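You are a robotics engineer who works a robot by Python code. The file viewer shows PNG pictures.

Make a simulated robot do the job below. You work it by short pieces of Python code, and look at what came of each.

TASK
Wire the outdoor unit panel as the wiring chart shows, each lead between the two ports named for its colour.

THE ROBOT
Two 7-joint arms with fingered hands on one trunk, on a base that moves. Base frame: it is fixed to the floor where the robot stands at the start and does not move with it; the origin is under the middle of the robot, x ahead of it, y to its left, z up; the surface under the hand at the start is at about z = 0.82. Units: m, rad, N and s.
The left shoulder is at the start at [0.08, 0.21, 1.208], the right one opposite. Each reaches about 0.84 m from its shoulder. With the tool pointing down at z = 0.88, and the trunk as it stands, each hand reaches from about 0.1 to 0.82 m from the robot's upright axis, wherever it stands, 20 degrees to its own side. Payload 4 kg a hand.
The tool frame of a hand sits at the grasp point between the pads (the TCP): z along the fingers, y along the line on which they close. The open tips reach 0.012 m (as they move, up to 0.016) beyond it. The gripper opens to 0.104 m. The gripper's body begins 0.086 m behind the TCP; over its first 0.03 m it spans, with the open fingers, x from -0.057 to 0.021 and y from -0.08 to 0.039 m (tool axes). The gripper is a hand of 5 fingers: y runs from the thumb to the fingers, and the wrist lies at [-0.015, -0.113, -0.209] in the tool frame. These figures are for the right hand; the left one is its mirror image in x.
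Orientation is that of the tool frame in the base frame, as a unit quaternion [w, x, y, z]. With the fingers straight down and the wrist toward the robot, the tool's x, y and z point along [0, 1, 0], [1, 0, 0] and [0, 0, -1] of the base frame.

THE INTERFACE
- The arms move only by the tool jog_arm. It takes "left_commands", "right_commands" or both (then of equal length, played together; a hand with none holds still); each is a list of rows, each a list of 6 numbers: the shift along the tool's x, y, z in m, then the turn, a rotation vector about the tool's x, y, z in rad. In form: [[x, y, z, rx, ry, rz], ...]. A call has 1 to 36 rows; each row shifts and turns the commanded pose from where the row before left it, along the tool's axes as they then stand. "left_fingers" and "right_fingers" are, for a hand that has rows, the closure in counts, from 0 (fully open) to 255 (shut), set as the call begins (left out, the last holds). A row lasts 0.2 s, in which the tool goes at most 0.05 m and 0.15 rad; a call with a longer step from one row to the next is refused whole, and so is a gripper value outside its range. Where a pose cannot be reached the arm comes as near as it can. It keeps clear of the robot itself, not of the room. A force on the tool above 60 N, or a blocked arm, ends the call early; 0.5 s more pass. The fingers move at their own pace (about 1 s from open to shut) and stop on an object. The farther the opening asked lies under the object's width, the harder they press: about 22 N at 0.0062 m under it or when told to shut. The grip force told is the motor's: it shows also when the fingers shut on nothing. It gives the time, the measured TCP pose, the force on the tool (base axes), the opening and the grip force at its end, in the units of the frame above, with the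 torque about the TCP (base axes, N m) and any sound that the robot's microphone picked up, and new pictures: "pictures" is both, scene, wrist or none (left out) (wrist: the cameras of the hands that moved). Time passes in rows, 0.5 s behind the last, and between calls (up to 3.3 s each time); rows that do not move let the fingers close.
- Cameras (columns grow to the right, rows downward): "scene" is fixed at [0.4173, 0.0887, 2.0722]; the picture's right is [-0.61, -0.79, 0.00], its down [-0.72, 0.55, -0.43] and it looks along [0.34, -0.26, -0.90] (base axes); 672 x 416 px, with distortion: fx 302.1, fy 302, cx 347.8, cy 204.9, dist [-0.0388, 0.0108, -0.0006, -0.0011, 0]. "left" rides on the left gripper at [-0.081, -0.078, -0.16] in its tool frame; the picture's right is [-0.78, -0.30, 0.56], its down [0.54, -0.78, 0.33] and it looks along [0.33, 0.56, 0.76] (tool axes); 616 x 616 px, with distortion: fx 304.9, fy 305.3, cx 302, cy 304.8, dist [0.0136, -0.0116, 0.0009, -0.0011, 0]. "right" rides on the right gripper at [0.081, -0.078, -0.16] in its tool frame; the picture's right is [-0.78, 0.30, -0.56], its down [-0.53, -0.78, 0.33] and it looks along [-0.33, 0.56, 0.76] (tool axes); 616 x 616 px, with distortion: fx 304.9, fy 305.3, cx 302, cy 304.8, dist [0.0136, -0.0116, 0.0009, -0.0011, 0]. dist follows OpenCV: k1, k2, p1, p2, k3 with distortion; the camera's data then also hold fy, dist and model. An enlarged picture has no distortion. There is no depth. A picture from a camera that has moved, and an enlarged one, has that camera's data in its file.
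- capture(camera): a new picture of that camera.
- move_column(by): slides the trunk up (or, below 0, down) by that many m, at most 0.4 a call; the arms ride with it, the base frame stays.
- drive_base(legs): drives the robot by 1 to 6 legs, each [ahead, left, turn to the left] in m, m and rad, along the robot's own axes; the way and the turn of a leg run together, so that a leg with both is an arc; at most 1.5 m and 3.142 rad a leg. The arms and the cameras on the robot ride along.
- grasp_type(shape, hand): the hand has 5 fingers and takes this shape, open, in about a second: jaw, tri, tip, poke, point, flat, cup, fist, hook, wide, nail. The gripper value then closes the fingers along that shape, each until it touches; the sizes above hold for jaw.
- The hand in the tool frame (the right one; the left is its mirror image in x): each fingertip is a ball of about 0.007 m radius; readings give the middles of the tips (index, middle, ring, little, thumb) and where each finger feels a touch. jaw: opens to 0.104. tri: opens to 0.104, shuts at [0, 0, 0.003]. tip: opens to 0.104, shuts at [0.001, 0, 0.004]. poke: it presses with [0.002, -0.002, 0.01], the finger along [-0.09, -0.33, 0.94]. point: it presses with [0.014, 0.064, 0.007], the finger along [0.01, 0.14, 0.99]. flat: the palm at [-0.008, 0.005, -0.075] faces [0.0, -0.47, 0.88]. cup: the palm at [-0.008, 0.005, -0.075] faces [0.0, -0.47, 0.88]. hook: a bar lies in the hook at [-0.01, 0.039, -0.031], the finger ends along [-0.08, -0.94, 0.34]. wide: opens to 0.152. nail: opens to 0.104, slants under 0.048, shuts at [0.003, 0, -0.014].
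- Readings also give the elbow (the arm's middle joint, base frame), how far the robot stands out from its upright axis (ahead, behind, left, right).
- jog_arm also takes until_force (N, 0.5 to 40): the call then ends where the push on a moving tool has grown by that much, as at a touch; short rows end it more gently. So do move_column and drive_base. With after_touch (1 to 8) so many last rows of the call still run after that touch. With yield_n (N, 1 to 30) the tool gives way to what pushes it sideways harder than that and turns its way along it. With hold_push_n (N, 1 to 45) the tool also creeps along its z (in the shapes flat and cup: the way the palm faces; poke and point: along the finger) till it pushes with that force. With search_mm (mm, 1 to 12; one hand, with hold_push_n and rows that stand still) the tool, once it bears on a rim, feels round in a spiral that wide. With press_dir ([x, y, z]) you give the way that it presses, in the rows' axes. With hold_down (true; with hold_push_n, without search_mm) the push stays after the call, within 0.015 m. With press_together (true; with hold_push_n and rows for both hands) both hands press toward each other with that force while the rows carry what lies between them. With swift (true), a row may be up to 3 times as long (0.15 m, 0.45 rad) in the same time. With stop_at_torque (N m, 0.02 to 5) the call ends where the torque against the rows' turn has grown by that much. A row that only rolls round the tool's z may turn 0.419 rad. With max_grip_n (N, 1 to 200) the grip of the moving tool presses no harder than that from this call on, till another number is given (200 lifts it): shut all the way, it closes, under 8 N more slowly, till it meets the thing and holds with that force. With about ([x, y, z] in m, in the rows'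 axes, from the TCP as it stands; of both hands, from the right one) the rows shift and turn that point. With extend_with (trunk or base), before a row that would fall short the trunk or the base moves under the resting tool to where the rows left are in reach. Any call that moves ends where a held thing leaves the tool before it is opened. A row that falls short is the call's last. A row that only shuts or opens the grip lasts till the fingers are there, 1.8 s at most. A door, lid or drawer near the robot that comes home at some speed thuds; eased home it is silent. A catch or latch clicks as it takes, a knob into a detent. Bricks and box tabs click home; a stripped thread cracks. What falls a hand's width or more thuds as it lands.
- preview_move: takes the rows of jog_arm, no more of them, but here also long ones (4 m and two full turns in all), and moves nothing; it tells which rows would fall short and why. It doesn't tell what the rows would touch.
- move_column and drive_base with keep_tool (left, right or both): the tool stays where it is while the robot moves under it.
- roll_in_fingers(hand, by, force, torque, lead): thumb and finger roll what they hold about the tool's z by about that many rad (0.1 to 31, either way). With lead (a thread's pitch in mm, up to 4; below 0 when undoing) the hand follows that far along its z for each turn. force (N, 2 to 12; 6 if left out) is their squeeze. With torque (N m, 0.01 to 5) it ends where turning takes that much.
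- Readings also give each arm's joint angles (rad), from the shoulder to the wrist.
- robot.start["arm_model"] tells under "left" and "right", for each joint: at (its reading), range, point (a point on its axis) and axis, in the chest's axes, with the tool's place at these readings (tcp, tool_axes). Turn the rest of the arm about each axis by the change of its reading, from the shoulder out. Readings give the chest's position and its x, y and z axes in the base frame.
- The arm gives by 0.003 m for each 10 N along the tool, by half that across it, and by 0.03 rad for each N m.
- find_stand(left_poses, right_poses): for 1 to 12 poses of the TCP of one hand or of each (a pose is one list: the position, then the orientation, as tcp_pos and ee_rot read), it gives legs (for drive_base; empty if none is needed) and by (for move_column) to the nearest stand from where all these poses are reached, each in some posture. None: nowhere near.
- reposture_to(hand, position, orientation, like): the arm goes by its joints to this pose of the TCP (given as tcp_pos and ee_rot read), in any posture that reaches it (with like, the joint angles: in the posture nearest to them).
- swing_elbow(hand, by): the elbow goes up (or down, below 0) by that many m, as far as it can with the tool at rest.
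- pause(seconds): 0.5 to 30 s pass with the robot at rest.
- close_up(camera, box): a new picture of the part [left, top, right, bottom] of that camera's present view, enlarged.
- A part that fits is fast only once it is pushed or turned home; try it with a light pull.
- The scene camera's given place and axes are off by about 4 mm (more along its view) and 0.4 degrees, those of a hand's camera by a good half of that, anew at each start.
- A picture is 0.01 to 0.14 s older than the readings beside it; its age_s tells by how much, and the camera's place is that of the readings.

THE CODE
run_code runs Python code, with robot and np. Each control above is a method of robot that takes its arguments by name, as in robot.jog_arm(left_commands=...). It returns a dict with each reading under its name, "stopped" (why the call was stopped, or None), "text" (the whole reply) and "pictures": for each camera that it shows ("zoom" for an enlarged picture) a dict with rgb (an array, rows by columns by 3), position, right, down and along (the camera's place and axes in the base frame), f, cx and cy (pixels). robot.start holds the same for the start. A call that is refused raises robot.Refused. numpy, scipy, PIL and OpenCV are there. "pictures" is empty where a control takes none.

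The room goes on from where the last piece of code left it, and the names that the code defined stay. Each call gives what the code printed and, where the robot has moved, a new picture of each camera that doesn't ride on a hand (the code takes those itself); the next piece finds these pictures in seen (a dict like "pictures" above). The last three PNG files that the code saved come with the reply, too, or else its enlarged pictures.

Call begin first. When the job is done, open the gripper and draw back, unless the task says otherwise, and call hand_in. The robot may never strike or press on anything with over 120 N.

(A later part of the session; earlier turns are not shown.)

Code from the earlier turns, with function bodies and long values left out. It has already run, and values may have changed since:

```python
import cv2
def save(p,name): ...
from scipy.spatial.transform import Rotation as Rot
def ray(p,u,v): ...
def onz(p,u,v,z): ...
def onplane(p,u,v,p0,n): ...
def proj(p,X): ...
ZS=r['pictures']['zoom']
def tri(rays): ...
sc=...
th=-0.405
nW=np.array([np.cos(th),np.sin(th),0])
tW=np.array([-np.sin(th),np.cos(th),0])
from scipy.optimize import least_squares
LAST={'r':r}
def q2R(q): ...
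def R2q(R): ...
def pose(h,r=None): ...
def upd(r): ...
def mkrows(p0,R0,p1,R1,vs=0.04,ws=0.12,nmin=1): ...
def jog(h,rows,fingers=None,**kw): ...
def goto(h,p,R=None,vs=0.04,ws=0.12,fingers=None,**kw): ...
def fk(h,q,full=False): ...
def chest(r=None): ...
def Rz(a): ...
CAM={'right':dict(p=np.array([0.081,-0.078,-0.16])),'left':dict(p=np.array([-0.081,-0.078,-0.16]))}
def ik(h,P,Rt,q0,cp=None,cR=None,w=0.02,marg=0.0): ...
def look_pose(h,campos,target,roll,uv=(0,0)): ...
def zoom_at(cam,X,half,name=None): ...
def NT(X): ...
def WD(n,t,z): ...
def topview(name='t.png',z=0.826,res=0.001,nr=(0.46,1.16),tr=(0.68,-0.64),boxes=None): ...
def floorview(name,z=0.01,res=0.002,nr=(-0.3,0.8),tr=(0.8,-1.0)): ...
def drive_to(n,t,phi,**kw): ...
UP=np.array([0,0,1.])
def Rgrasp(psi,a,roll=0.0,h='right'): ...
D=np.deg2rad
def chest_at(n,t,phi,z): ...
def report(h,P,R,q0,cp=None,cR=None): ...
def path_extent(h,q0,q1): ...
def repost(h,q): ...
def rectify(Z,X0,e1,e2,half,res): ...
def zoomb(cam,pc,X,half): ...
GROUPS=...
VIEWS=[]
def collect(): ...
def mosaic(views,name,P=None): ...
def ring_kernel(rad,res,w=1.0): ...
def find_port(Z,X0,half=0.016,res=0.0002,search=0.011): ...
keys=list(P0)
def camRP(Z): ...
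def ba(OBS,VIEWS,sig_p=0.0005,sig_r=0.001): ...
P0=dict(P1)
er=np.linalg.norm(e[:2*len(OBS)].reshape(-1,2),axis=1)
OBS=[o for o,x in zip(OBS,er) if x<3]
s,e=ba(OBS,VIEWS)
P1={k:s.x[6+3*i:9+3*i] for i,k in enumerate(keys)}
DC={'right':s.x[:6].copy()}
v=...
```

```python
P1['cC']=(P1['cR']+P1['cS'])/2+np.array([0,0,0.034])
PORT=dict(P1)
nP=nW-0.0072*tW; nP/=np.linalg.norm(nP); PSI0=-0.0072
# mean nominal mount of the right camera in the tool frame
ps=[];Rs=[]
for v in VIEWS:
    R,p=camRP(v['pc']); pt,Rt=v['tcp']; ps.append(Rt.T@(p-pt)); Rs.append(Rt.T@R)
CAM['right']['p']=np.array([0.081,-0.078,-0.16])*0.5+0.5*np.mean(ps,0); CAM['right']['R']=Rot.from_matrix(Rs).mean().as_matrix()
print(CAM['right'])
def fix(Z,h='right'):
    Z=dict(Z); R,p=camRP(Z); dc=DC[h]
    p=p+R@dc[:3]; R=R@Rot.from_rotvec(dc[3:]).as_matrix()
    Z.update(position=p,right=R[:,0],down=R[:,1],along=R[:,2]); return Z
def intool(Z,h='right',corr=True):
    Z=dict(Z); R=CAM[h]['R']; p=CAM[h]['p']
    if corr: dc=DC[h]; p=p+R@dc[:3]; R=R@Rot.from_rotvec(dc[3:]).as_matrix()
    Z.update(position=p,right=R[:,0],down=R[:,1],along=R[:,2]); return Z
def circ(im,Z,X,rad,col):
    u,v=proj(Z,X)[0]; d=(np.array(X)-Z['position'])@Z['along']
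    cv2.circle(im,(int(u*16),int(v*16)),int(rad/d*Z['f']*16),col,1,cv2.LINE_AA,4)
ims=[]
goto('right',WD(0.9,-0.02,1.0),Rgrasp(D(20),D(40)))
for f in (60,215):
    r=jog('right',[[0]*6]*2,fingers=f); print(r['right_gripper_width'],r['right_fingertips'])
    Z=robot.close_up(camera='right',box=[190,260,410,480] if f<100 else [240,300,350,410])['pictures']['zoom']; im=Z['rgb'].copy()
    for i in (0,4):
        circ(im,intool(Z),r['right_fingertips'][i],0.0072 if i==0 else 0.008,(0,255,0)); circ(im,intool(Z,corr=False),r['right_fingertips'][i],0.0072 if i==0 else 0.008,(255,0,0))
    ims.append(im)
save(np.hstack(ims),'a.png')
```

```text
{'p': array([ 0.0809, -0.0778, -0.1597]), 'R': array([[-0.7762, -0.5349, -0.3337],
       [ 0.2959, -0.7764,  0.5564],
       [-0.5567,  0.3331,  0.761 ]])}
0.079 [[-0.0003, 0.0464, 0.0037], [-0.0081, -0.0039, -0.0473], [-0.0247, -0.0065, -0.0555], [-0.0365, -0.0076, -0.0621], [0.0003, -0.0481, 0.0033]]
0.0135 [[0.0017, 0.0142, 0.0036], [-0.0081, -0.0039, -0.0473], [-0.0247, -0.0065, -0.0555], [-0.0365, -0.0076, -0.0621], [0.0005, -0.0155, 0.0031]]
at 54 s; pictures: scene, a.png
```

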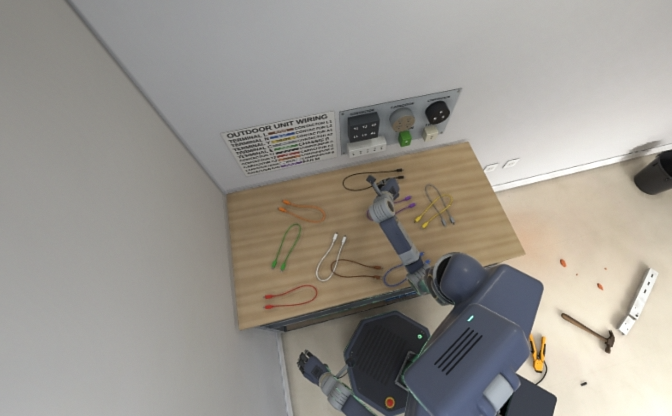

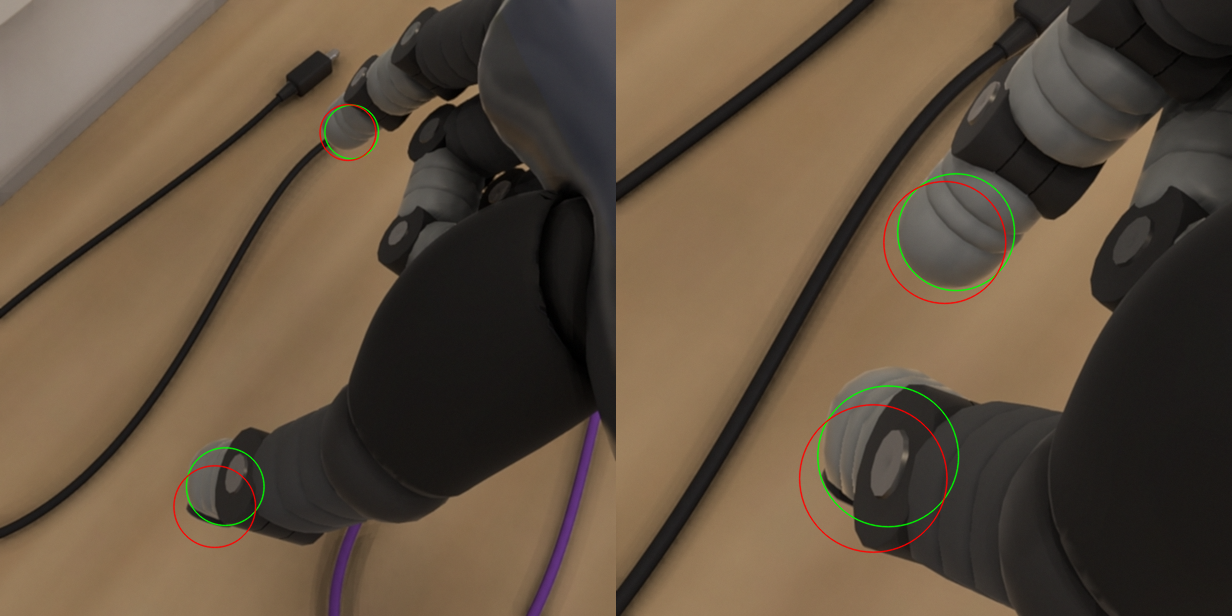

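```python
from scipy.spatial import ConvexHull
from scipy.ndimage import map_coordinates
PL=dict(L=0.026,W=0.012,r=0.0012,pr=0.0027,pl=0.010,rl=0.010,r0=0.004,r1=0.0028)
def pproj(Z,X):
    Dd=np.asarray(X)-Z['position']; z=Dd@Z['along']
    return np.stack([Dd@Z['right']/z*Z['f']+Z['cx'],Dd@Z['down']/z*Z['f']+Z['cy']],-1),z
def fib(n):
    i=np.arange(n)+0.5; ph=np.arccos(1-2*i/n); t=np.pi*(1+5**.5)*i
    return np.stack([np.cos(t)*np.sin(ph),np.sin(t)*np.sin(ph),np.cos(ph)],1)
SPH=fib(120); ANG=np.linspace(0,2*np.pi,32,endpoint=False)
def parts(m):
    L,W,r=m['L'],m['W'],m['r']
    cs=np.array([[a*(L/2-r),b*(W/2-r),c*(W/2-r)] for a in(-1,1) for b in(-1,1) for c in(-1,1)])
    box=(cs[:,None]+r*SPH[None]).reshape(-1,3)
    ring=lambda x,rr: np.stack([np.full(32,x),rr*np.cos(ANG),rr*np.sin(ANG)],1)
    pin=np.r_[ring(L/2,m['pr']),ring(L/2+m['pl']-0.0015,m['pr']),ring(L/2+m['pl'],m['pr']-0.0012)]
    rel=np.r_[ring(-L/2,m['r0']),ring(-L/2-m['rl'],m['r1'])]
    return [box,pin,rel]
def sil(Z,c,R,m,step=4):
    # silhouette samples: (part, idxA, idxB, s), pixel, normal
    P=parts(m); polys=[];out=[]
    for pts in P:
        uv,_=pproj(Z,c+pts@R.T); h=ConvexHull(uv).vertices; polys.append((h,uv[h]))
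    for k,(h,uv) in enumerate(polys):
        seg=np.roll(uv,-1,0)-uv; ln=np.linalg.norm(seg,axis=1); cum=np.r_[0,np.cumsum(ln)]
        for d in np.arange(0,cum[-1],step):
            i=np.searchsorted(cum,d,'right')-1; s=(d-cum[i])/ln[i]; p=uv[i]+s*seg[i]
            nrm=np.array([seg[i,1],-seg[i,0]])/ln[i]
            if any(j!=k and cv2.pointPolygonTest(polys[j][1].astype(np.float32),(float(p[0]),float(p[1])),True)>-3 for j in range(3)): continue
            out.append((k,h[i],h[(i+1)%len(h)],s,p[0],p[1],nrm[0],nrm[1]))
    return np.array(out),polys
def feat(rgb,sg=1.0):
    im=cv2.GaussianBlur(rgb.astype(np.float32),(0,0),sg)+12; l=np.log(im)
    return np.stack([3*(l[...,0]-l[...,1]),3*(l[...,2]-l[...,1]),1.0*l.mean(2)],-1)
def fit_plug(Zs,posef,x0,sig,occ=None,ks=(25,14,8,5,3,3),mf=None,verbose=False):
    Fs=[feat(Z['rgb']) for Z in Zs]; x=np.array(x0,float); x0=x.copy(); sig=np.array(sig,float)
    mf=mf or (lambda x:PL)
    for K in ks:
        c,R=posef(x); data=[]
        for zi,(Z,F) in enumerate(zip(Zs,Fs)):
            S,_=sil(Z,c,R,mf(x)); H,Wd=F.shape[:2]
            ok=(S[:,4]>2)&(S[:,4]<Wd-3)&(S[:,5]>2)&(S[:,5]<H-3); S=S[ok]
            if occ is not None and occ[zi] is not None: S=S[~occ[zi][S[:,5].astype(int),S[:,4].astype(int)]]
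            ds=np.arange(-K-1,K+1.01,0.5); U=S[:,4,None]+ds*S[:,6,None]; V=S[:,5,None]+ds*S[:,7,None]
            pr=np.stack([map_coordinates(F[...,i],[V,U],order=1,mode='nearest') for i in range(3)],-1)
            g=np.linalg.norm(pr[:,4:]-pr[:,:-4],axis=-1); dd=ds[2:-2]
            if occ is not None and occ[zi] is not None:
                g=g*(1-map_coordinates(occ[zi].astype(np.float32),[V[:,2:-2],U[:,2:-2]],order=0,mode='nearest'))
            j=(g*np.exp(-0.5*(dd/(1.2*K))**2)).argmax(1); gm=g[np.arange(len(S)),j]
            w=np.clip(gm/0.25,0,1)*(gm>0.06)*np.where(S[:,0]==0,1,0.6)
            data.append((Z,S,S[:,4:6]+dd[j][:,None]*S[:,6:8],w))
        def f(x):
            c,R=posef(x); P=parts(mf(x)); out=[]
            for Z,S,tg,w in data:
                X=np.zeros((len(S),3))
                for k in range(3):
                    i=S[:,0]==k; s=S[i,3:4]; X[i]=P[k][S[i,1].astype(int)]*(1-s)+P[k][S[i,2].astype(int)]*s
                uv,_=pproj(Z,c+X@R.T); out.append(w*((uv-tg)*S[:,6:8]).sum(1))
            return np.r_[np.concatenate(out),(x-x0)/sig]
        s=least_squares(f,x,loss='cauchy',f_scale=max(1.0,K/4),x_scale=sig,max_nfev=15); x=s.x
    e=f(x)[:-len(x)]; w=np.concatenate([d[3] for d in data])
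    return x,float(np.mean((np.abs(e)<1.5*np.maximum(w,1e-3))&(w>0.2)))
def draw_plug(Z,c,R,m=None,col=(0,255,255),im=None):
    im=Z['rgb'].copy() if im is None else im
    S,polys=sil(Z,c,R,m or PL,step=5)
    for s in S: cv2.circle(im,(int(s[4]*16),int(s[5]*16)),12,col,-1,cv2.LINE_AA,4)
    return im
def Rplug(psi,pitch=0,roll=0):
    return Rz(th+psi)@Rot.from_rotvec([0,-pitch,0]).as_matrix()@Rot.from_rotvec([roll,0,0]).as_matrix()
def cnt(w): return int(round(255*(1-w/0.104)))
def column_to(z):
    by=z-chest()[0][2]
    if abs(by)>0.01: return upd(robot.move_column(by=float(by)))
def check(h,P,R):
    p0,R0=pose(h); tx=robot.preview_move(**{h+'_commands':mkrows(p0,R0,np.array(P),R,0.15,0.3)})['text']
    if not tx.startswith('every'): print(tx.split('\n')[0]); return False
    return True
def rz(X,half):
    pc=fix(robot.capture(camera='right')['pictures']['right'])
    return fix(zoomb('right',pc,X,half))
column_to(1.32)
Pg=WD(0.997,-0.181,0.826); Rg=Rgrasp(D(87),0)
if check('right',Pg+[0,0,0.09],Rg):
    r=goto('right',Pg+[0,0,0.09],Rg,fingers=cnt(0.05)); print(r['right_joint angles'],NT(r['right_elbow']),r['right_gripper_width'])
    save(robot.capture(camera='right')['pictures']['right'],'a.png')
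    Za=rz(WD(1.017,-0.184,0.826),55); save(Za,'b.png')
```

```text
[1.311, 0.723, -0.443, 0.986, 0.37, -1.011, -0.126] [ 0.5875 -0.152   1.0783] 0.0483
at 58 s; pictures: scene, a.png, b.png
```

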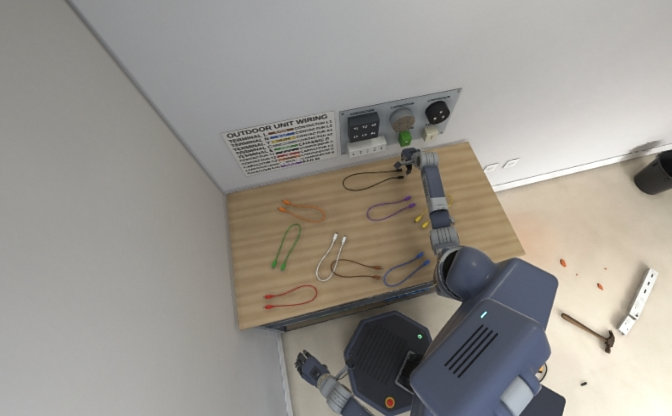

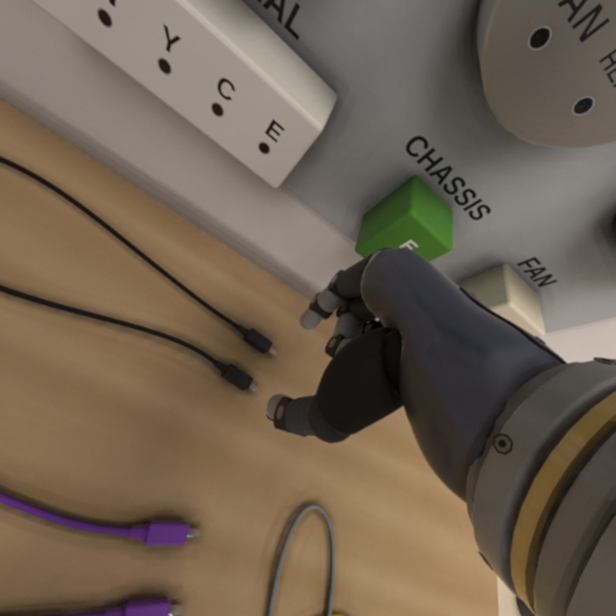

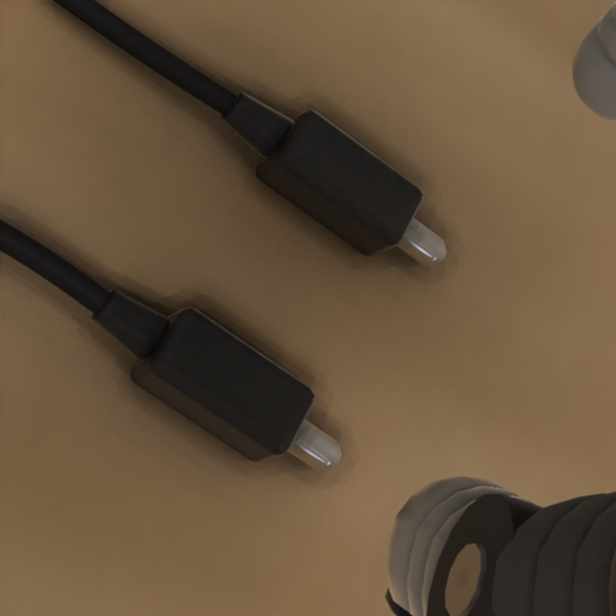

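```python
goto('right',WD(0.97,-0.22,0.89),Rgrasp(D(55),D(25)))
upd(robot.pause(seconds=0.5))
Zb=rz(WD(1.017,-0.184,0.826),60)
def posef2(x): return WD(x[0],x[1],x[2]),Rplug(x[3])
def mf2(x): return dict(L=x[4],W=x[5],r=max(x[6],1e-4),pr=x[7],pl=x[8],rl=x[9],r0=x[10],r1=x[11])
ims=[Za['rgb'].copy(),Zb['rgb'].copy()]
for uv,n0,t0_,ps in [((222,385),0.997,-0.181,-97),((340,184),1.037,-0.187,-95)]:
    c=NT(onz(Za,*uv,0.826)); print(c)
    x0=[c[0],c[1],0.826,D(ps),0.026,0.012,0.0012,0.0027,0.010,0.010,0.004,0.0028]
    x,qq=fit_plug([Za,Zb],posef2,x0,[0.01,0.01,0.005,0.2]+[0.002]*8,mf=mf2,ks=(25,25,14,8,5,3,3))
    print(x*1000,qq)
    for Z,im in zip([Za,Zb],ims): draw_plug(Z,*posef2(x),mf2(x),im=im)
save(np.hstack(ims),'a.png')
```

```text
[ 0.9995 -0.1754  0.826 ]
[ 1000.8788  -176.8989   822.9402 -1702.5473    25.7896    11.8406     1.7717     2.0582     9.6776    10.0086     3.7868     2.7766] 0.7134502923976608
[ 1.0392 -0.1813  0.826 ]
[ 1041.3452  -182.6854   822.1186 -1709.3137    26.0553    12.1247     2.2041     2.8043     9.3738     9.9184     3.8169     2.7234] 0.7628205128205128
at 61 s; pictures: scene, a.png
```

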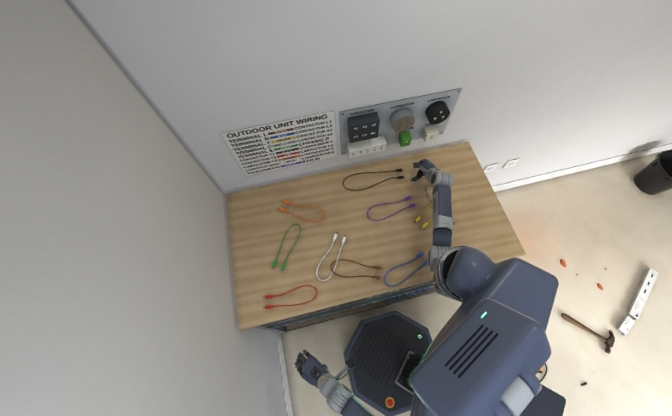

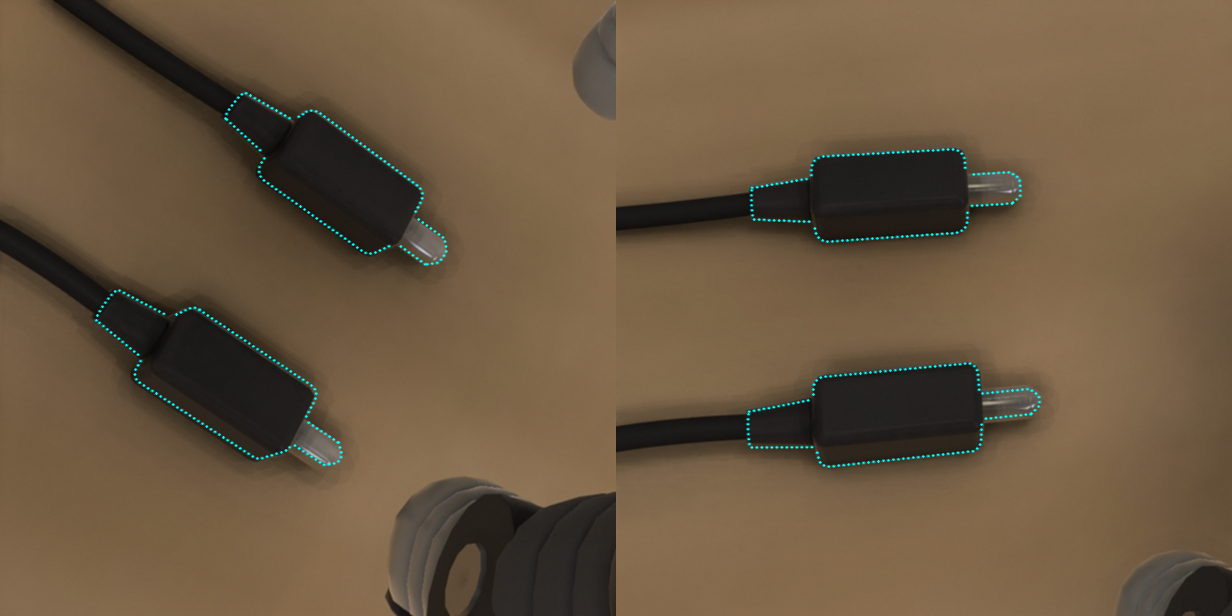

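```python
PL=dict(L=0.026,W=0.012,r=0.002,pr=0.00275,pl=0.0095,rl=0.010,r0=0.0038,r1=0.00275)
def line(h,dvec,step,**kw):
    p0,R0=pose(h); dvec=np.array(dvec,float); n=int(max(1,np.ceil(np.linalg.norm(dvec)/step)))
    return jog(h,[[float(x) for x in R0.T@dvec/n]+[0,0,0]]*n,**kw)
r=goto('right',WD(0.955,-0.18,0.85),Rgrasp(D(82),0),fingers=cnt(0.026)); print(r['right_gripper_width'],r['right_tcp_pos'])
r=line('right',[0,0,-0.03],0.001,until_force=2.5)
print(r['text'])
r=line('right',[0,0,0.02],0.01); print(r['right_tcp_pos'])
```

```text
0.0238 [0.8072, -0.543, 0.849]
STOPPED: stopped in row 20 (right hand): the force on the tool changed by as much as was asked; the commanded pose now lies on the row's line, as far along as the tool got
clock: 66.8
left_tcp_pos: [0.4558, 0.2228, 0.7746]
left_ee_rot: [0.032, 0.598, 0.799, 0.043]
left_wrist_force: [-0.5, 0.1, -0.3]
left_torque: [-0.03, 0.0, 0.0]
left_gripper_width: 0.1037
left_gripper_force: 0.0
left_shape: jaw
left_fingertips: [[-0.0062, 0.0581, 0.0031], [0.0104, 0.0589, 0.0037], [0.0279, 0.0602, -0.0006], [0.0432, 0.0568, -0.0187], [0.0001, -0.0593, 0.0019]]
left_joint angles: [-0.096, -0.557, -0.002, 1.705, 0.003, -0.396, -0.009]
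left_elbow: [0.0504, 0.1194, 1.0756]
right_tcp_pos: [0.8078, -0.5431, 0.8332]
right_ee_rot: [0.001, 0.871, 0.492, -0.001]
right_wrist_force: [-0.9, 0.6, 0.8]
right_torque: [-0.01, 0.01, 0.01]
right_gripper_width: 0.0233
right_gripper_force: 0.1
right_shape: tip
right_fingertips: [[-0.0001, 0.0204, 0.004], [-0.0081, -0.0039, -0.0473], [-0.0247, -0.0065, -0.0555], [-0.0378, -0.0084, -0.0614], [-0.001, -0.0214, 0.0027]]
right_touch: [[0.003, 0.0211, 0.0133], -, -, -, -]
right_joint angles: [1.335, 0.531, -0.442, 0.986, 0.25, -0.827, -0.054]
right_elbow: [0.4474, -0.333, 1.0492]
right joints allow a turn about the tool's z of: [1.571, -1.047]
trunk travel left (down, up): [-0.694, 0.146]
robot x, y, heading: [0.2236, -0.0556, 0.386]
stands out: [0.399, 0.27, 0.279, 0.729]
chest position: [0.2243, -0.0552, 1.3207]
chest axes: [[0.9262, 0.377, -0.0009], [-0.377, 0.9262, 0.001], [0.0012, -0.0006, 1.0]]
stopped in row 20 (right hand): the force on the tool changed by as much as was asked; the commanded pose now lies on the row's line, as far along as the tool got
[0.8083, -0.5442, 0.8517]
at 68 s; pictures: scene
```

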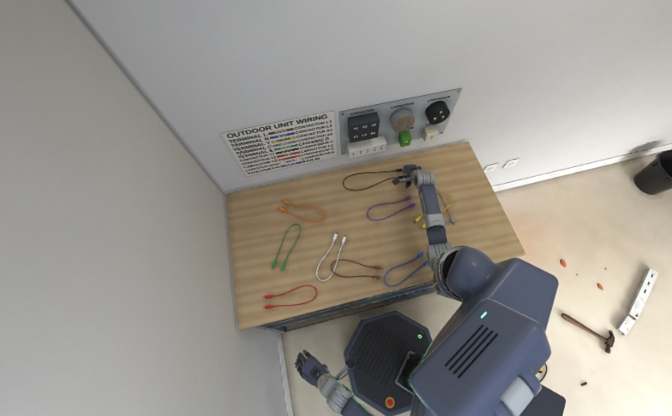

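```python
ZP=0.826
def finger_occ(Z,h='right',grow=0.002):
    # rough mask of thumb and index from the fingertip readings (Z in base frame)
    p,R=pose(h); ft=np.array(LAST['r'][h+'_fingertips']); m=np.zeros(Z['rgb'].shape[:2],np.uint8)
    i,t=ft[0],ft[4]
    chains=[[(i,0.0072),(i+[0.001,0.010,-0.015],0.008),(i+[0.004,0.018,-0.037],0.009),(i+[0.006,0.018,-0.085],0.011)],
            [(t,0.0082),(t+[0,-0.009,-0.020],0.0098),(t+[0.001,-0.018,-0.052],0.0125),(t+[0.002,-0.012,-0.085],0.017)]]
    for ch in chains:
        for (a,ra),(b,rb) in zip(ch[:-1],ch[1:]):
            for s in np.linspace(0,1,12):
                uv,z=pproj(Z,p+R@(a+(b-a)*s)); cv2.circle(m,(int(uv[0]),int(uv[1])),int((ra+(rb-ra)*s+grow)*Z['f']/z),1,-1)
    return m>0
def fit_table(n,t,psi,name=None,half=52,ks=(40,25,14,8,5,3)):
    Z=rz(WD(n,t,ZP),half); occ=finger_occ(Z)
    pf=lambda x:(WD(x[0],x[1],ZP),Rplug(x[2]))
    x,qq=fit_plug([Z],pf,[n,t,psi],[0.01,0.01,0.3],occ=[occ],ks=ks)
    im=draw_plug(Z,*pf(x)); cs,_=cv2.findContours(occ.astype(np.uint8),cv2.RETR_EXTERNAL,cv2.CHAIN_APPROX_NONE); cv2.drawContours(im,cs,-1,(255,0,0),1)
    if name: save(im,name)
    print('fit n,t,psi',x[:2],round(np.rad2deg(x[2]),1),'q',round(qq,2))
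    return x,qq,im
TIP=np.array([0,-0.0003,0.0035])
def tcp_for(c,R): return c-R@TIP
x=np.array([0.9995,-0.1755,D(-97.5)])
Rg=Rgrasp(x[2]+np.pi,0)
goto('right',tcp_for(WD(x[0],x[1],0.875),Rg),Rg)
x,qq,im=fit_table(*x,'a.png')
```

```text
fit n,t,psi [ 0.9989 -0.1758] -98.6 q 0.87
at 69 s; pictures: scene, a.png
```

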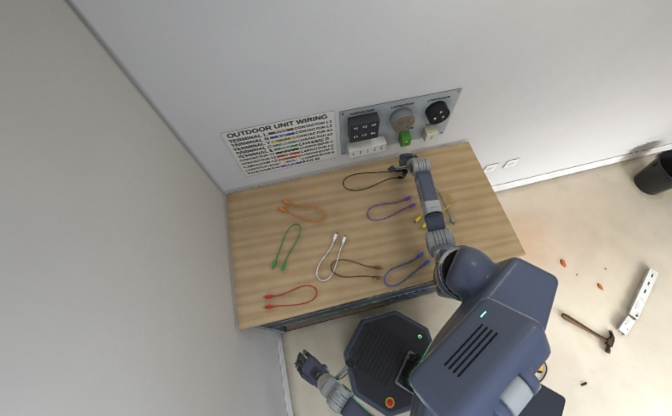

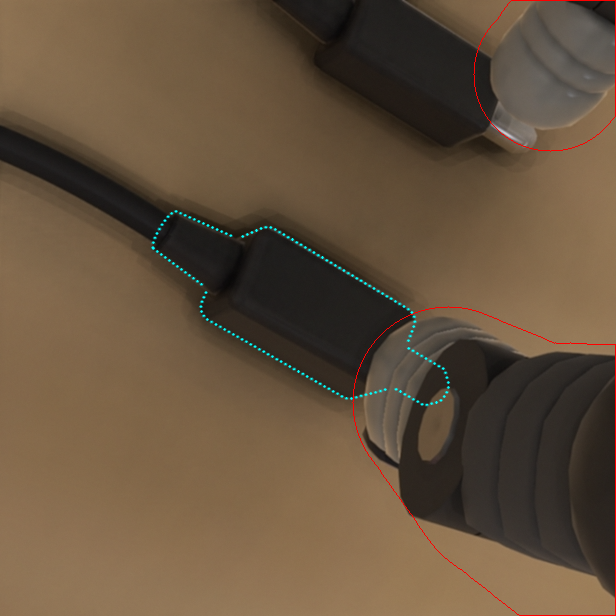

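```python
def brief(r,h='right'):
    print('tcp',NT(r[h+'_tcp_pos']),'F',NT(r[h+'_wrist_force']).round(1),'w',r[h+'_gripper_width'],'gf',r[h+'_gripper_force'],'tips',r[h+'_fingertips'][0],r[h+'_fingertips'][4],'touch',r.get(h+'_touch'), [ (k,r[k]) for k in r if 'sound' in k or 'heard' in k])
Rg=Rgrasp(x[2]+np.pi,0)
r=goto('right',tcp_for(WD(x[0],x[1],0.835),Rg),Rg,vs=0.01); brief(r)
r=line('right',[0,0,-0.010],0.001,until_force=2.5); brief(r)
r=line('right',[0,0,0.0007],0.001); brief(r)
Z1=rz(pose('right')[0],52)
r=jog('right',[[0]*6],fingers=255); brief(r)
Z2=rz(pose('right')[0],52)
r=line('right',[0,0,0.04],0.008); brief(r)
Z3=rz(pose('right')[0],52)
save(np.hstack([Z1['rgb'],Z2['rgb'],Z3['rgb']]),'a.png')
```

```text
tcp [ 0.9977 -0.1771  0.8394] F [-0.2 -0.1 -1. ] w 0.0251 gf 0.1 tips [-0.0001, 0.0204, 0.004] [-0.001, -0.0214, 0.0027] touch None []
STOPPED: stopped in row 10 (right hand): the force on the tool changed by as much as was asked; the commanded pose now lies on the row's line, as far along as the tool got
tcp [ 0.9988 -0.177   0.8322] F [-0.3 -0.1  1.2] w 0.025 gf 0.0 tips [-0.0001, 0.0204, 0.004] [-0.001, -0.0214, 0.0027] touch [[0.0033, 0.0224, 0.0124], None, None, None, None] []
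tcp [ 0.9978 -0.1775  0.8328] F [0.3 0.1 1.6] w 0.0248 gf 0.1 tips [-0.0001, 0.0204, 0.004] [-0.001, -0.0214, 0.0027] touch [[0.0031, 0.0223, 0.0125], None, None, None, None] []
tcp [ 0.9968 -0.1768  0.8325] F [1.2 0.1 1.7] w 0.0044 gf 7.8 tips [0.0016, 0.0123, 0.0048] [-0.0004, -0.0123, 0.0037] touch [[0.0021, 0.0099, 0.0085], None, None, None, [-0.0003, -0.0045, 0.004]] []
tcp [ 0.9976 -0.1776  0.8731] F [-0.2 -0.1  0.5] w 0.0059 gf 22.2 tips [0.0014, 0.0099, 0.0039] [0.0007, -0.0102, 0.0016] touch [[0.0006, 0.0063, 0.0042], None, None, None, [0.0015, -0.0067, 0.0028]] []
at 75 s; pictures: scene, a.png
```

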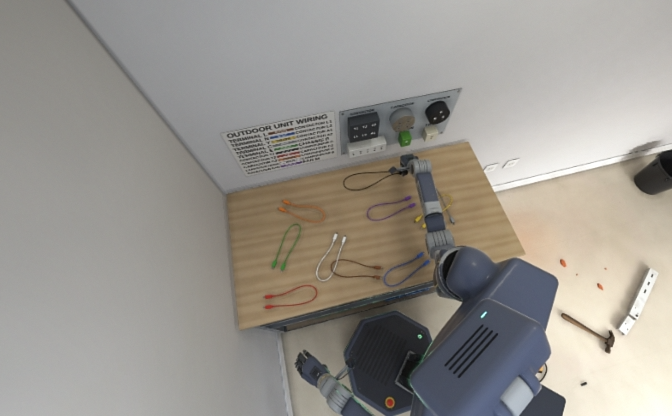

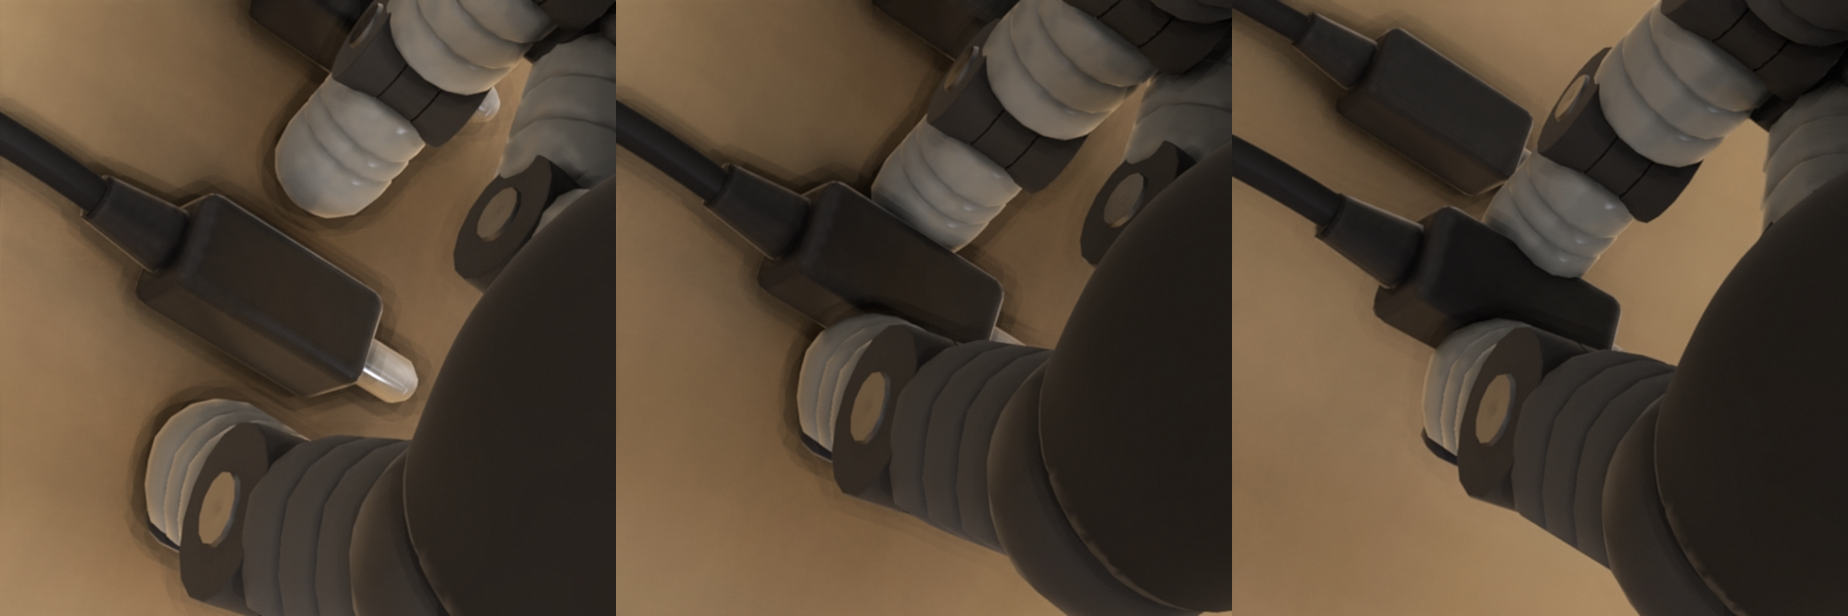

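```python
def Rt_plug(a,flip=False):
    # nominal plug frame in the tool frame (x = pin, z = up on the table)
    Rg=Rgrasp(np.pi if flip else 0,a); return Rg.T@Rplug(0)
def finger_occ_tool(Z,grow=0.0015):
    ft=np.array(LAST['r']['right_fingertips']); m=np.zeros(Z['rgb'].shape[:2],np.uint8); i,t=ft[0],ft[4]
    chains=[[(i,0.0072),(i+[0.001,0.010,-0.015],0.008),(i+[0.004,0.018,-0.037],0.009),(i+[0.006,0.018,-0.085],0.011)],
            [(t,0.0082),(t+[0,-0.009,-0.020],0.0098),(t+[0.001,-0.018,-0.052],0.0135),(t+[0.002,-0.012,-0.085],0.017)]]
    for ch in chains:
        for (a,ra),(b,rb) in zip(ch[:-1],ch[1:]):
            for s in np.linspace(0,1,12):
                uv,z=pproj(Z,a+(b-a)*s); cv2.circle(m,(int(uv[0]),int(uv[1])),int((ra+(rb-ra)*s+grow)*Z['f']/z),1,-1)
    return m>0
def fit_hand(c0,R0,sig=(0.002,0.0007,0.002,0.08,0.15,0.08),ks=(25,14,8,5,3,3),x0=None,Z=None):
    if Z is None:
        Z=robot.close_up(camera='right',box=[232,305,336,409])['pictures']['zoom']
    Z=intool(Z); occ=finger_occ_tool(Z)
    pf=lambda x:(c0+R0@x[:3],R0@Rot.from_rotvec(x[3:6]).as_matrix())
    x,qq=fit_plug([Z],pf,np.zeros(6) if x0 is None else x0,sig,occ=[occ],ks=ks)
    im=draw_plug(Z,*pf(x)); cs,_=cv2.findContours(occ.astype(np.uint8),cv2.RETR_EXTERNAL,cv2.CHAIN_APPROX_NONE); cv2.drawContours(im,cs,-1,(255,0,0),1)
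    print('in hand: shift mm',(x[:3]*1000).round(1),'roll,pitch(down+),yaw deg',np.rad2deg(x[3:]).round(1),'q',round(qq,2))
    return pf(x),im,Z
Rn=Rt_plug(0,True); cn=np.array([0.001,0,0.0065])
_,im1,_=fit_hand(cn,Rn)
p,R=pose('right')
goto('right',WD(0.99,-0.2,1.05),R,vs=0.025)
goto('right',WD(0.97,-0.22,1.2),R,vs=0.025)
brief(LAST['r'])
_,im2,_=fit_hand(cn,Rn)
save(np.hstack([im1,im2]),'a.png')
r=robot.close_up(camera='scene',box=[310,100,490,230]); save(r['pictures']['zoom'],'b.png')
save(robot.capture(camera='right')['pictures']['right'],'c.png')
```

```text
in hand: shift mm [-1.6  1.9 -1.7] roll,pitch(down+),yaw deg [-1.  -0.9 -1.7] q 0.89
tcp [ 0.9709 -0.2197  1.1997] F [ 0.6  0.1 -0.2] w 0.0058 gf 22.0 tips [0.0014, 0.0099, 0.0039] [0.0024, -0.0113, 0.0033] touch [[0.0006, 0.0069, 0.0042], None, None, None, [0.0004, -0.0057, 0.0033]] []
in hand: shift mm [-2.   1.4 -0.6] roll,pitch(down+),yaw deg [-1.4 -1.4 -1.8] q 0.94
at 81 s; pictures: scene, a.png, b.png, c.png
```

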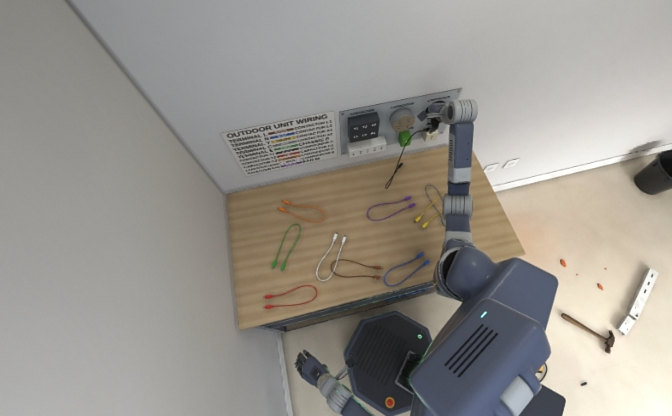

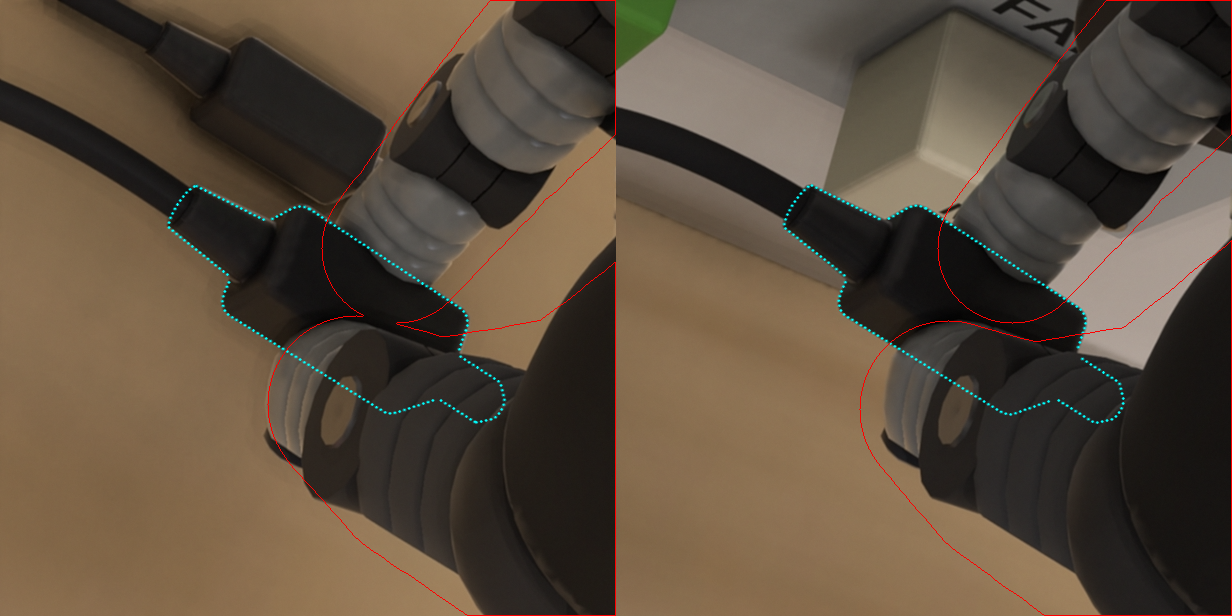

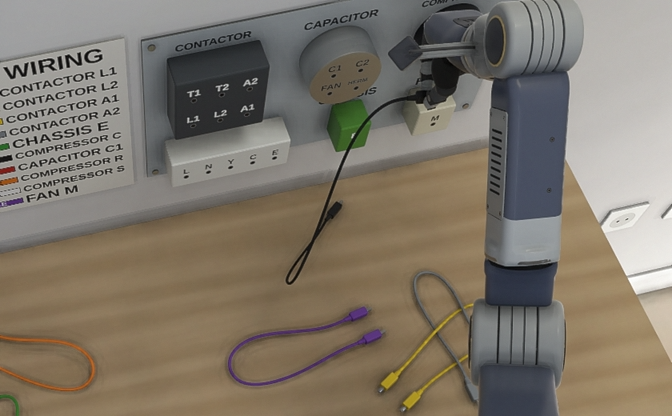

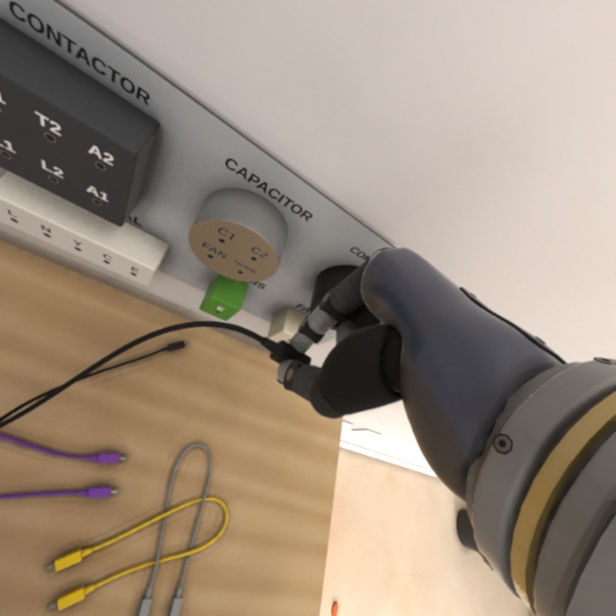

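```python
def scene_zoom(box,name):
    z=robot.close_up(camera='scene',box=box)['pictures']['zoom']; save(z,name); return z
column_to(1.44)
p,R=pose('right'); print(NT(p))
if check('right',WD(0.98,-0.28,1.43),R):
    r=goto('right',WD(0.98,-0.28,1.43),R,vs=0.02); brief(r)
upd(robot.pause(seconds=1))
scene_zoom([310,60,550,230],'b.png')
save(robot.capture(camera='right')['pictures']['right'],'c.png')
```

```text
[ 0.9709 -0.2192  1.3221]
tcp [ 0.9781 -0.2808  1.4302] F [0.1 0.5 1. ] w 0.0053 gf 22.1 tips [0.0014, 0.0099, 0.0039] [0.0001, -0.0112, 0.0026] touch [[0.0004, 0.0066, 0.0036], None, None, None, [-0.0001, -0.0066, 0.0034]] []
at 87 s; pictures: scene, b.png, c.png
```

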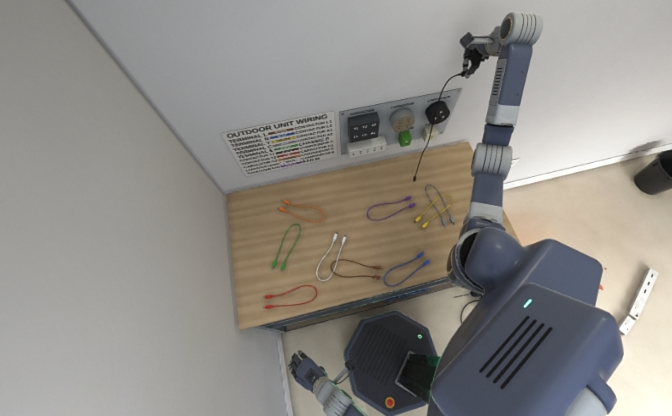

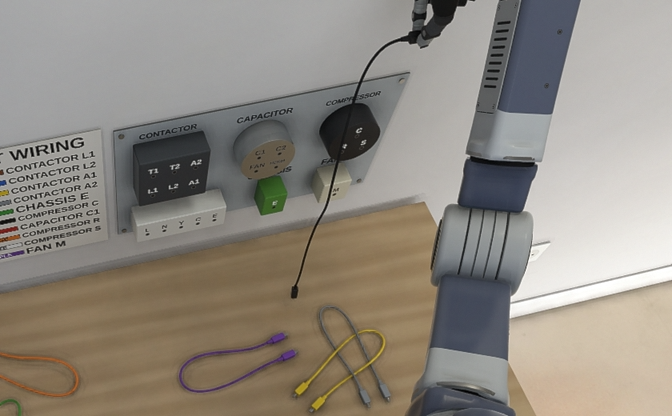

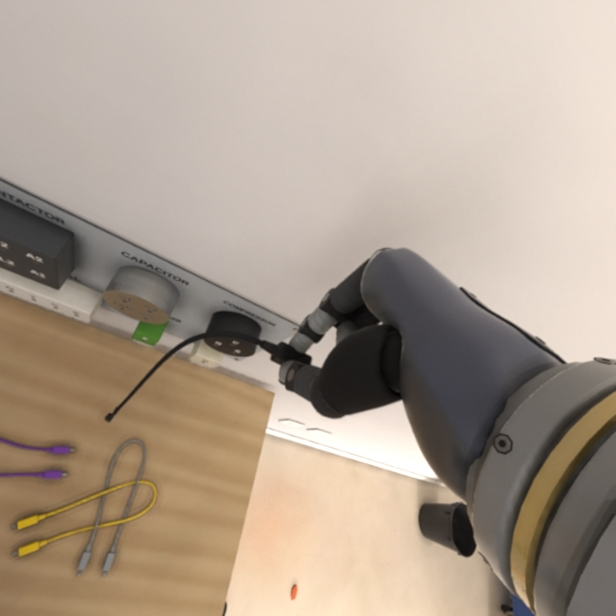

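```python
Sx=robot.capture(camera='scene')['pictures']['scene']; pc=fix(robot.capture(camera='right')['pictures']['right'])
X,res=tri([ray(Sx,415,179),ray(pc,110,417)]); print(NT(X),res)
def tilt_out(R,psi,ang):
    d=np.cos(psi)*nW+np.sin(psi)*tW
    return Rot.from_rotvec(np.cross(d,UP)*ang).as_matrix()@R
def path_rows(h,wps,vs=0.03,ws=0.1):
    p0,R0=pose(h); rows=[]
    for P,R in wps:
        rows+=mkrows(p0,R0,np.array(P),R,vs,ws); p0,R0=np.array(P),R
    return rows
def check_path(h,wps):
    tx=robot.preview_move(**{h+'_commands':path_rows(h,wps,0.15,0.3)})['text']
    ok=tx.startswith('every')
    if not ok: print(tx.split('\n')[0])
    return ok
def sim_path(h,wps,zc=None):
    q=np.array(LAST['r'][h+'_joint angles']); cp,cR=chest(); cp=cp.copy()
    if zc: cp[2]=zc
    for P,R in wps:
        o=report(h,P,R,q,cp,cR); q=o[0]; print(q.round(2),*o[1:])
wps=[(WD(0.95,-0.49,1.42),tilt_out(Rgrasp(D(50),0),D(-38),D(30))),
     (WD(0.93,-0.48,1.36),tilt_out(Rgrasp(D(20),0),D(-38),D(30))),
     (WD(0.78,-0.49,1.20),tilt_out(Rgrasp(D(0),0),D(-45),D(15))),
     (WD(0.63,-0.49,1.04),Rgrasp(D(-10),0)),
     (WD(0.57,-0.44,0.94),Rgrasp(D(-35),0)),
     (WD(0.57,-0.36,0.86),Rgrasp(D(-55),0))]
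sim_path('right',wps); print(check_path('right',wps))
```

```text
[ 0.9535 -0.2233  0.8667] [np.float64(0.003746044693954871), np.float64(0.0037460446939548424)]
[ 1.61  1.23 -0.15  1.13  0.14 -1.18  0.06] 0.0 0.0 [ 0.62 -0.26  1.32] [ 0.78 -0.37  1.54]
[ 1.5   1.06 -0.14  1.26 -0.3  -1.27  0.68] 0.0 0.0 [ 0.62 -0.22  1.27] [ 0.81 -0.32  1.49]
[ 1.6   0.69 -0.06  1.49 -0.43 -1.45  0.78] 0.0 0.0 [ 0.55 -0.18  1.19] [ 0.73 -0.34  1.38]
[ 1.77  0.38  0.04  1.45 -0.44 -1.34  0.72] 0.0 0.0 [ 0.49 -0.13  1.15] [ 0.63 -0.38  1.25]
[ 1.73  0.2   0.05  1.33 -0.63 -1.32  1.29] 0.0 0.0 [ 0.46 -0.09  1.14] [ 0.62 -0.34  1.15]
[ 1.6   0.15 -0.    1.12 -0.64 -1.43  1.88] 0.0 0.0 [ 0.45 -0.07  1.14] [ 0.65 -0.28  1.07]
True
at 90 s; pictures: scene
```

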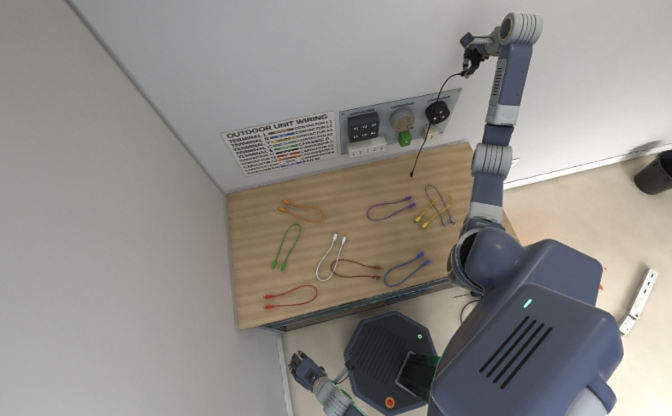

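```python
r=jog('right',path_rows('right',wps[:1],0.012,0.05)); brief(r)
upd(robot.pause(seconds=4))
r=jog('right',path_rows('right',wps[1:2],0.012,0.05)); brief(r)
scene_zoom([380,60,600,280],'b.png')
save(robot.capture(camera='right')['pictures']['right'],'c.png')
```

```text
tcp [ 0.9503 -0.4883  1.4188] F [-0.3  0.4 -0.7] w 0.0053 gf 22.0 tips [0.0014, 0.0099, 0.0039] [0.0017, -0.0113, 0.0029] touch [[0.0013, 0.0054, 0.0044], None, None, None, [0.0006, -0.0058, 0.003]] []
tcp [ 0.9303 -0.4787  1.3606] F [-0.3 -0.2  0.5] w 0.0054 gf 22.3 tips [0.0014, 0.0099, 0.0039] [0.0017, -0.0113, 0.0029] touch [[0.0015, 0.0056, 0.0043], None, None, None, [0.0017, -0.0055, 0.0025]] []
at 103 s; pictures: scene, b.png, c.png
```

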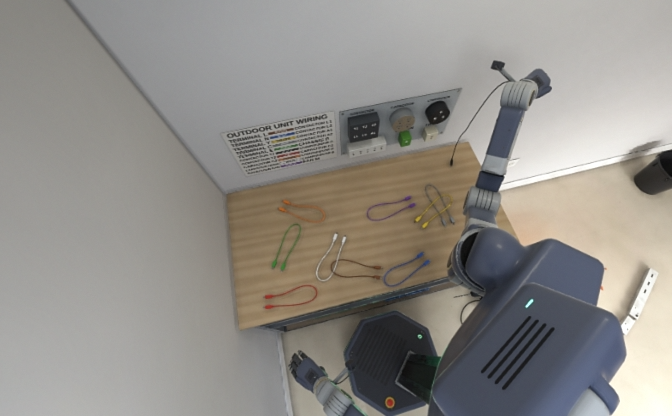

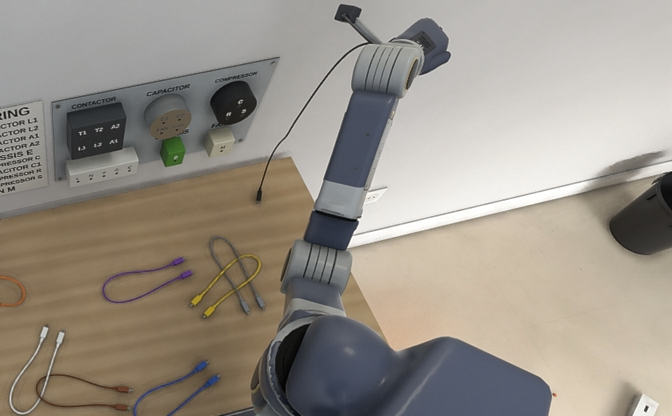

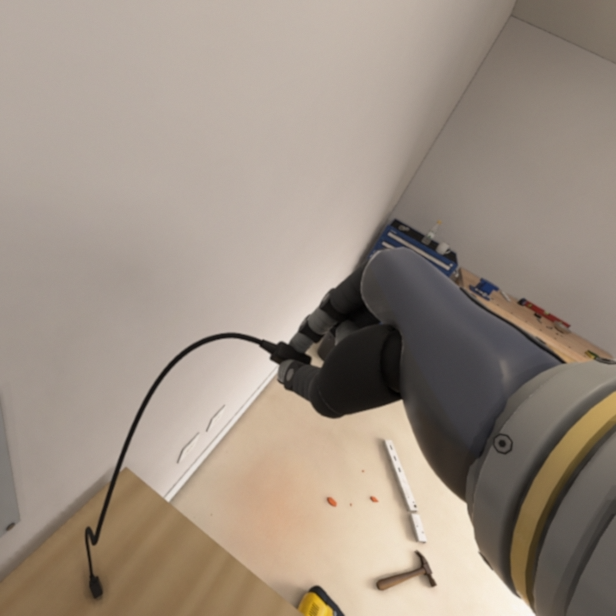

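```python
r=jog('right',path_rows('right',wps[2:4],0.02,0.08)); brief(r)
scene_zoom([380,100,560,280],'a.png')
save(robot.capture(camera='right')['pictures']['right'],'c.png')
```

```text
tcp [ 0.629  -0.49    1.0377] F [-0.  -0.2 -0.8] w 0.0054 gf 22.4 tips [0.0007, 0.009, 0.0042] [0.0018, -0.011, 0.0043] touch [[0.0011, 0.0056, 0.0036], None, None, None, [0.002, -0.0054, 0.0023]] []
at 108 s; pictures: scene, a.png, c.png
```

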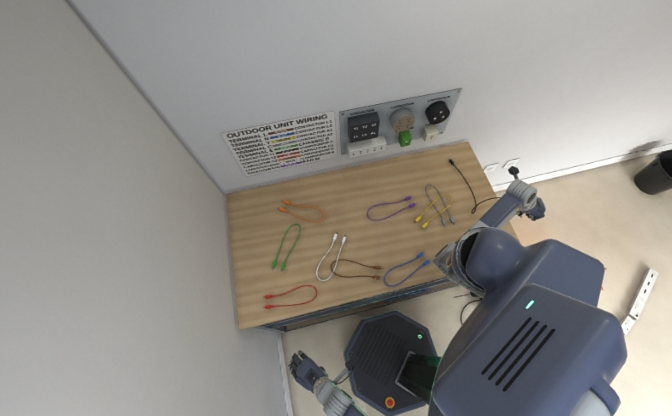

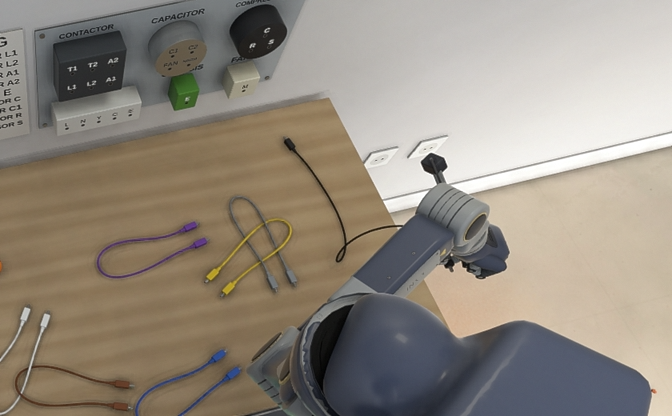

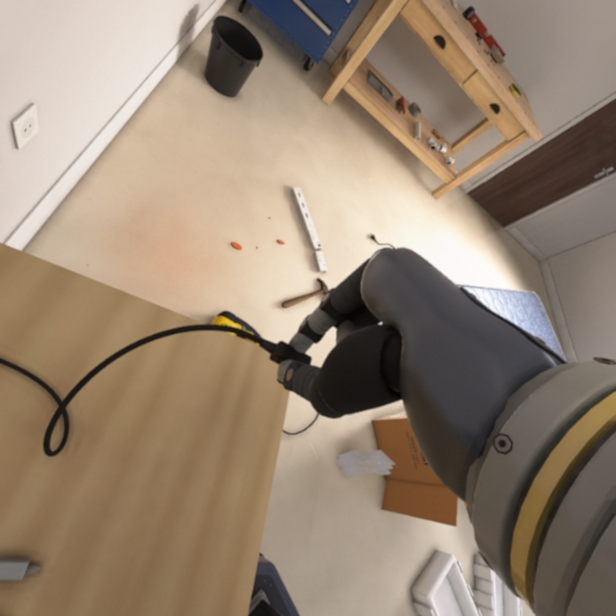

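```python
r=jog('right',path_rows('right',wps[4:],0.02,0.08)); brief(r)
p,R=pose('right')
r=goto('right',[p[0],p[1],0.84],R,vs=0.01)
r=line('right',[0,0,-0.012],0.001,until_force=2.5); brief(r)
save(robot.capture(camera='right')['pictures']['right'],'b.png')
r=jog('right',[[0]*6]*3,fingers=cnt(0.03)); brief(r)
r=line('right',[0,0,0.10],0.02)
save(robot.capture(camera='right')['pictures']['right'],'c.png')
```

```text
tcp [ 0.5723 -0.3593  0.8612] F [0.4 1.3 0.3] w 0.0053 gf 21.9 tips [0.0014, 0.0098, 0.004] [0.001, -0.0108, 0.003] touch [[0.0008, 0.0062, 0.0039], None, None, None, [0.001, -0.0063, 0.0031]] []
STOPPED: stopped in row 11 (right hand): the force on the tool changed by as much as was asked; the commanded pose now lies on the row's line, as far along as the tool got
tcp [ 0.5725 -0.3596  0.8332] F [0.5 0.4 1. ] w 0.0054 gf 22.1 tips [0.0009, 0.0089, 0.0041] [0.001, -0.0108, 0.003] touch [[0.0011, 0.0061, 0.004], None, None, None, [0.0014, -0.0062, 0.0031]] []
tcp [ 0.5723 -0.3595  0.8329] F [ 0.4 -0.2  1. ] w 0.0342 gf 0.0 tips [0.001, 0.0228, 0.004] [-0.0001, -0.0229, 0.0019] touch None []
at 119 s; pictures: scene, b.png, c.png
```

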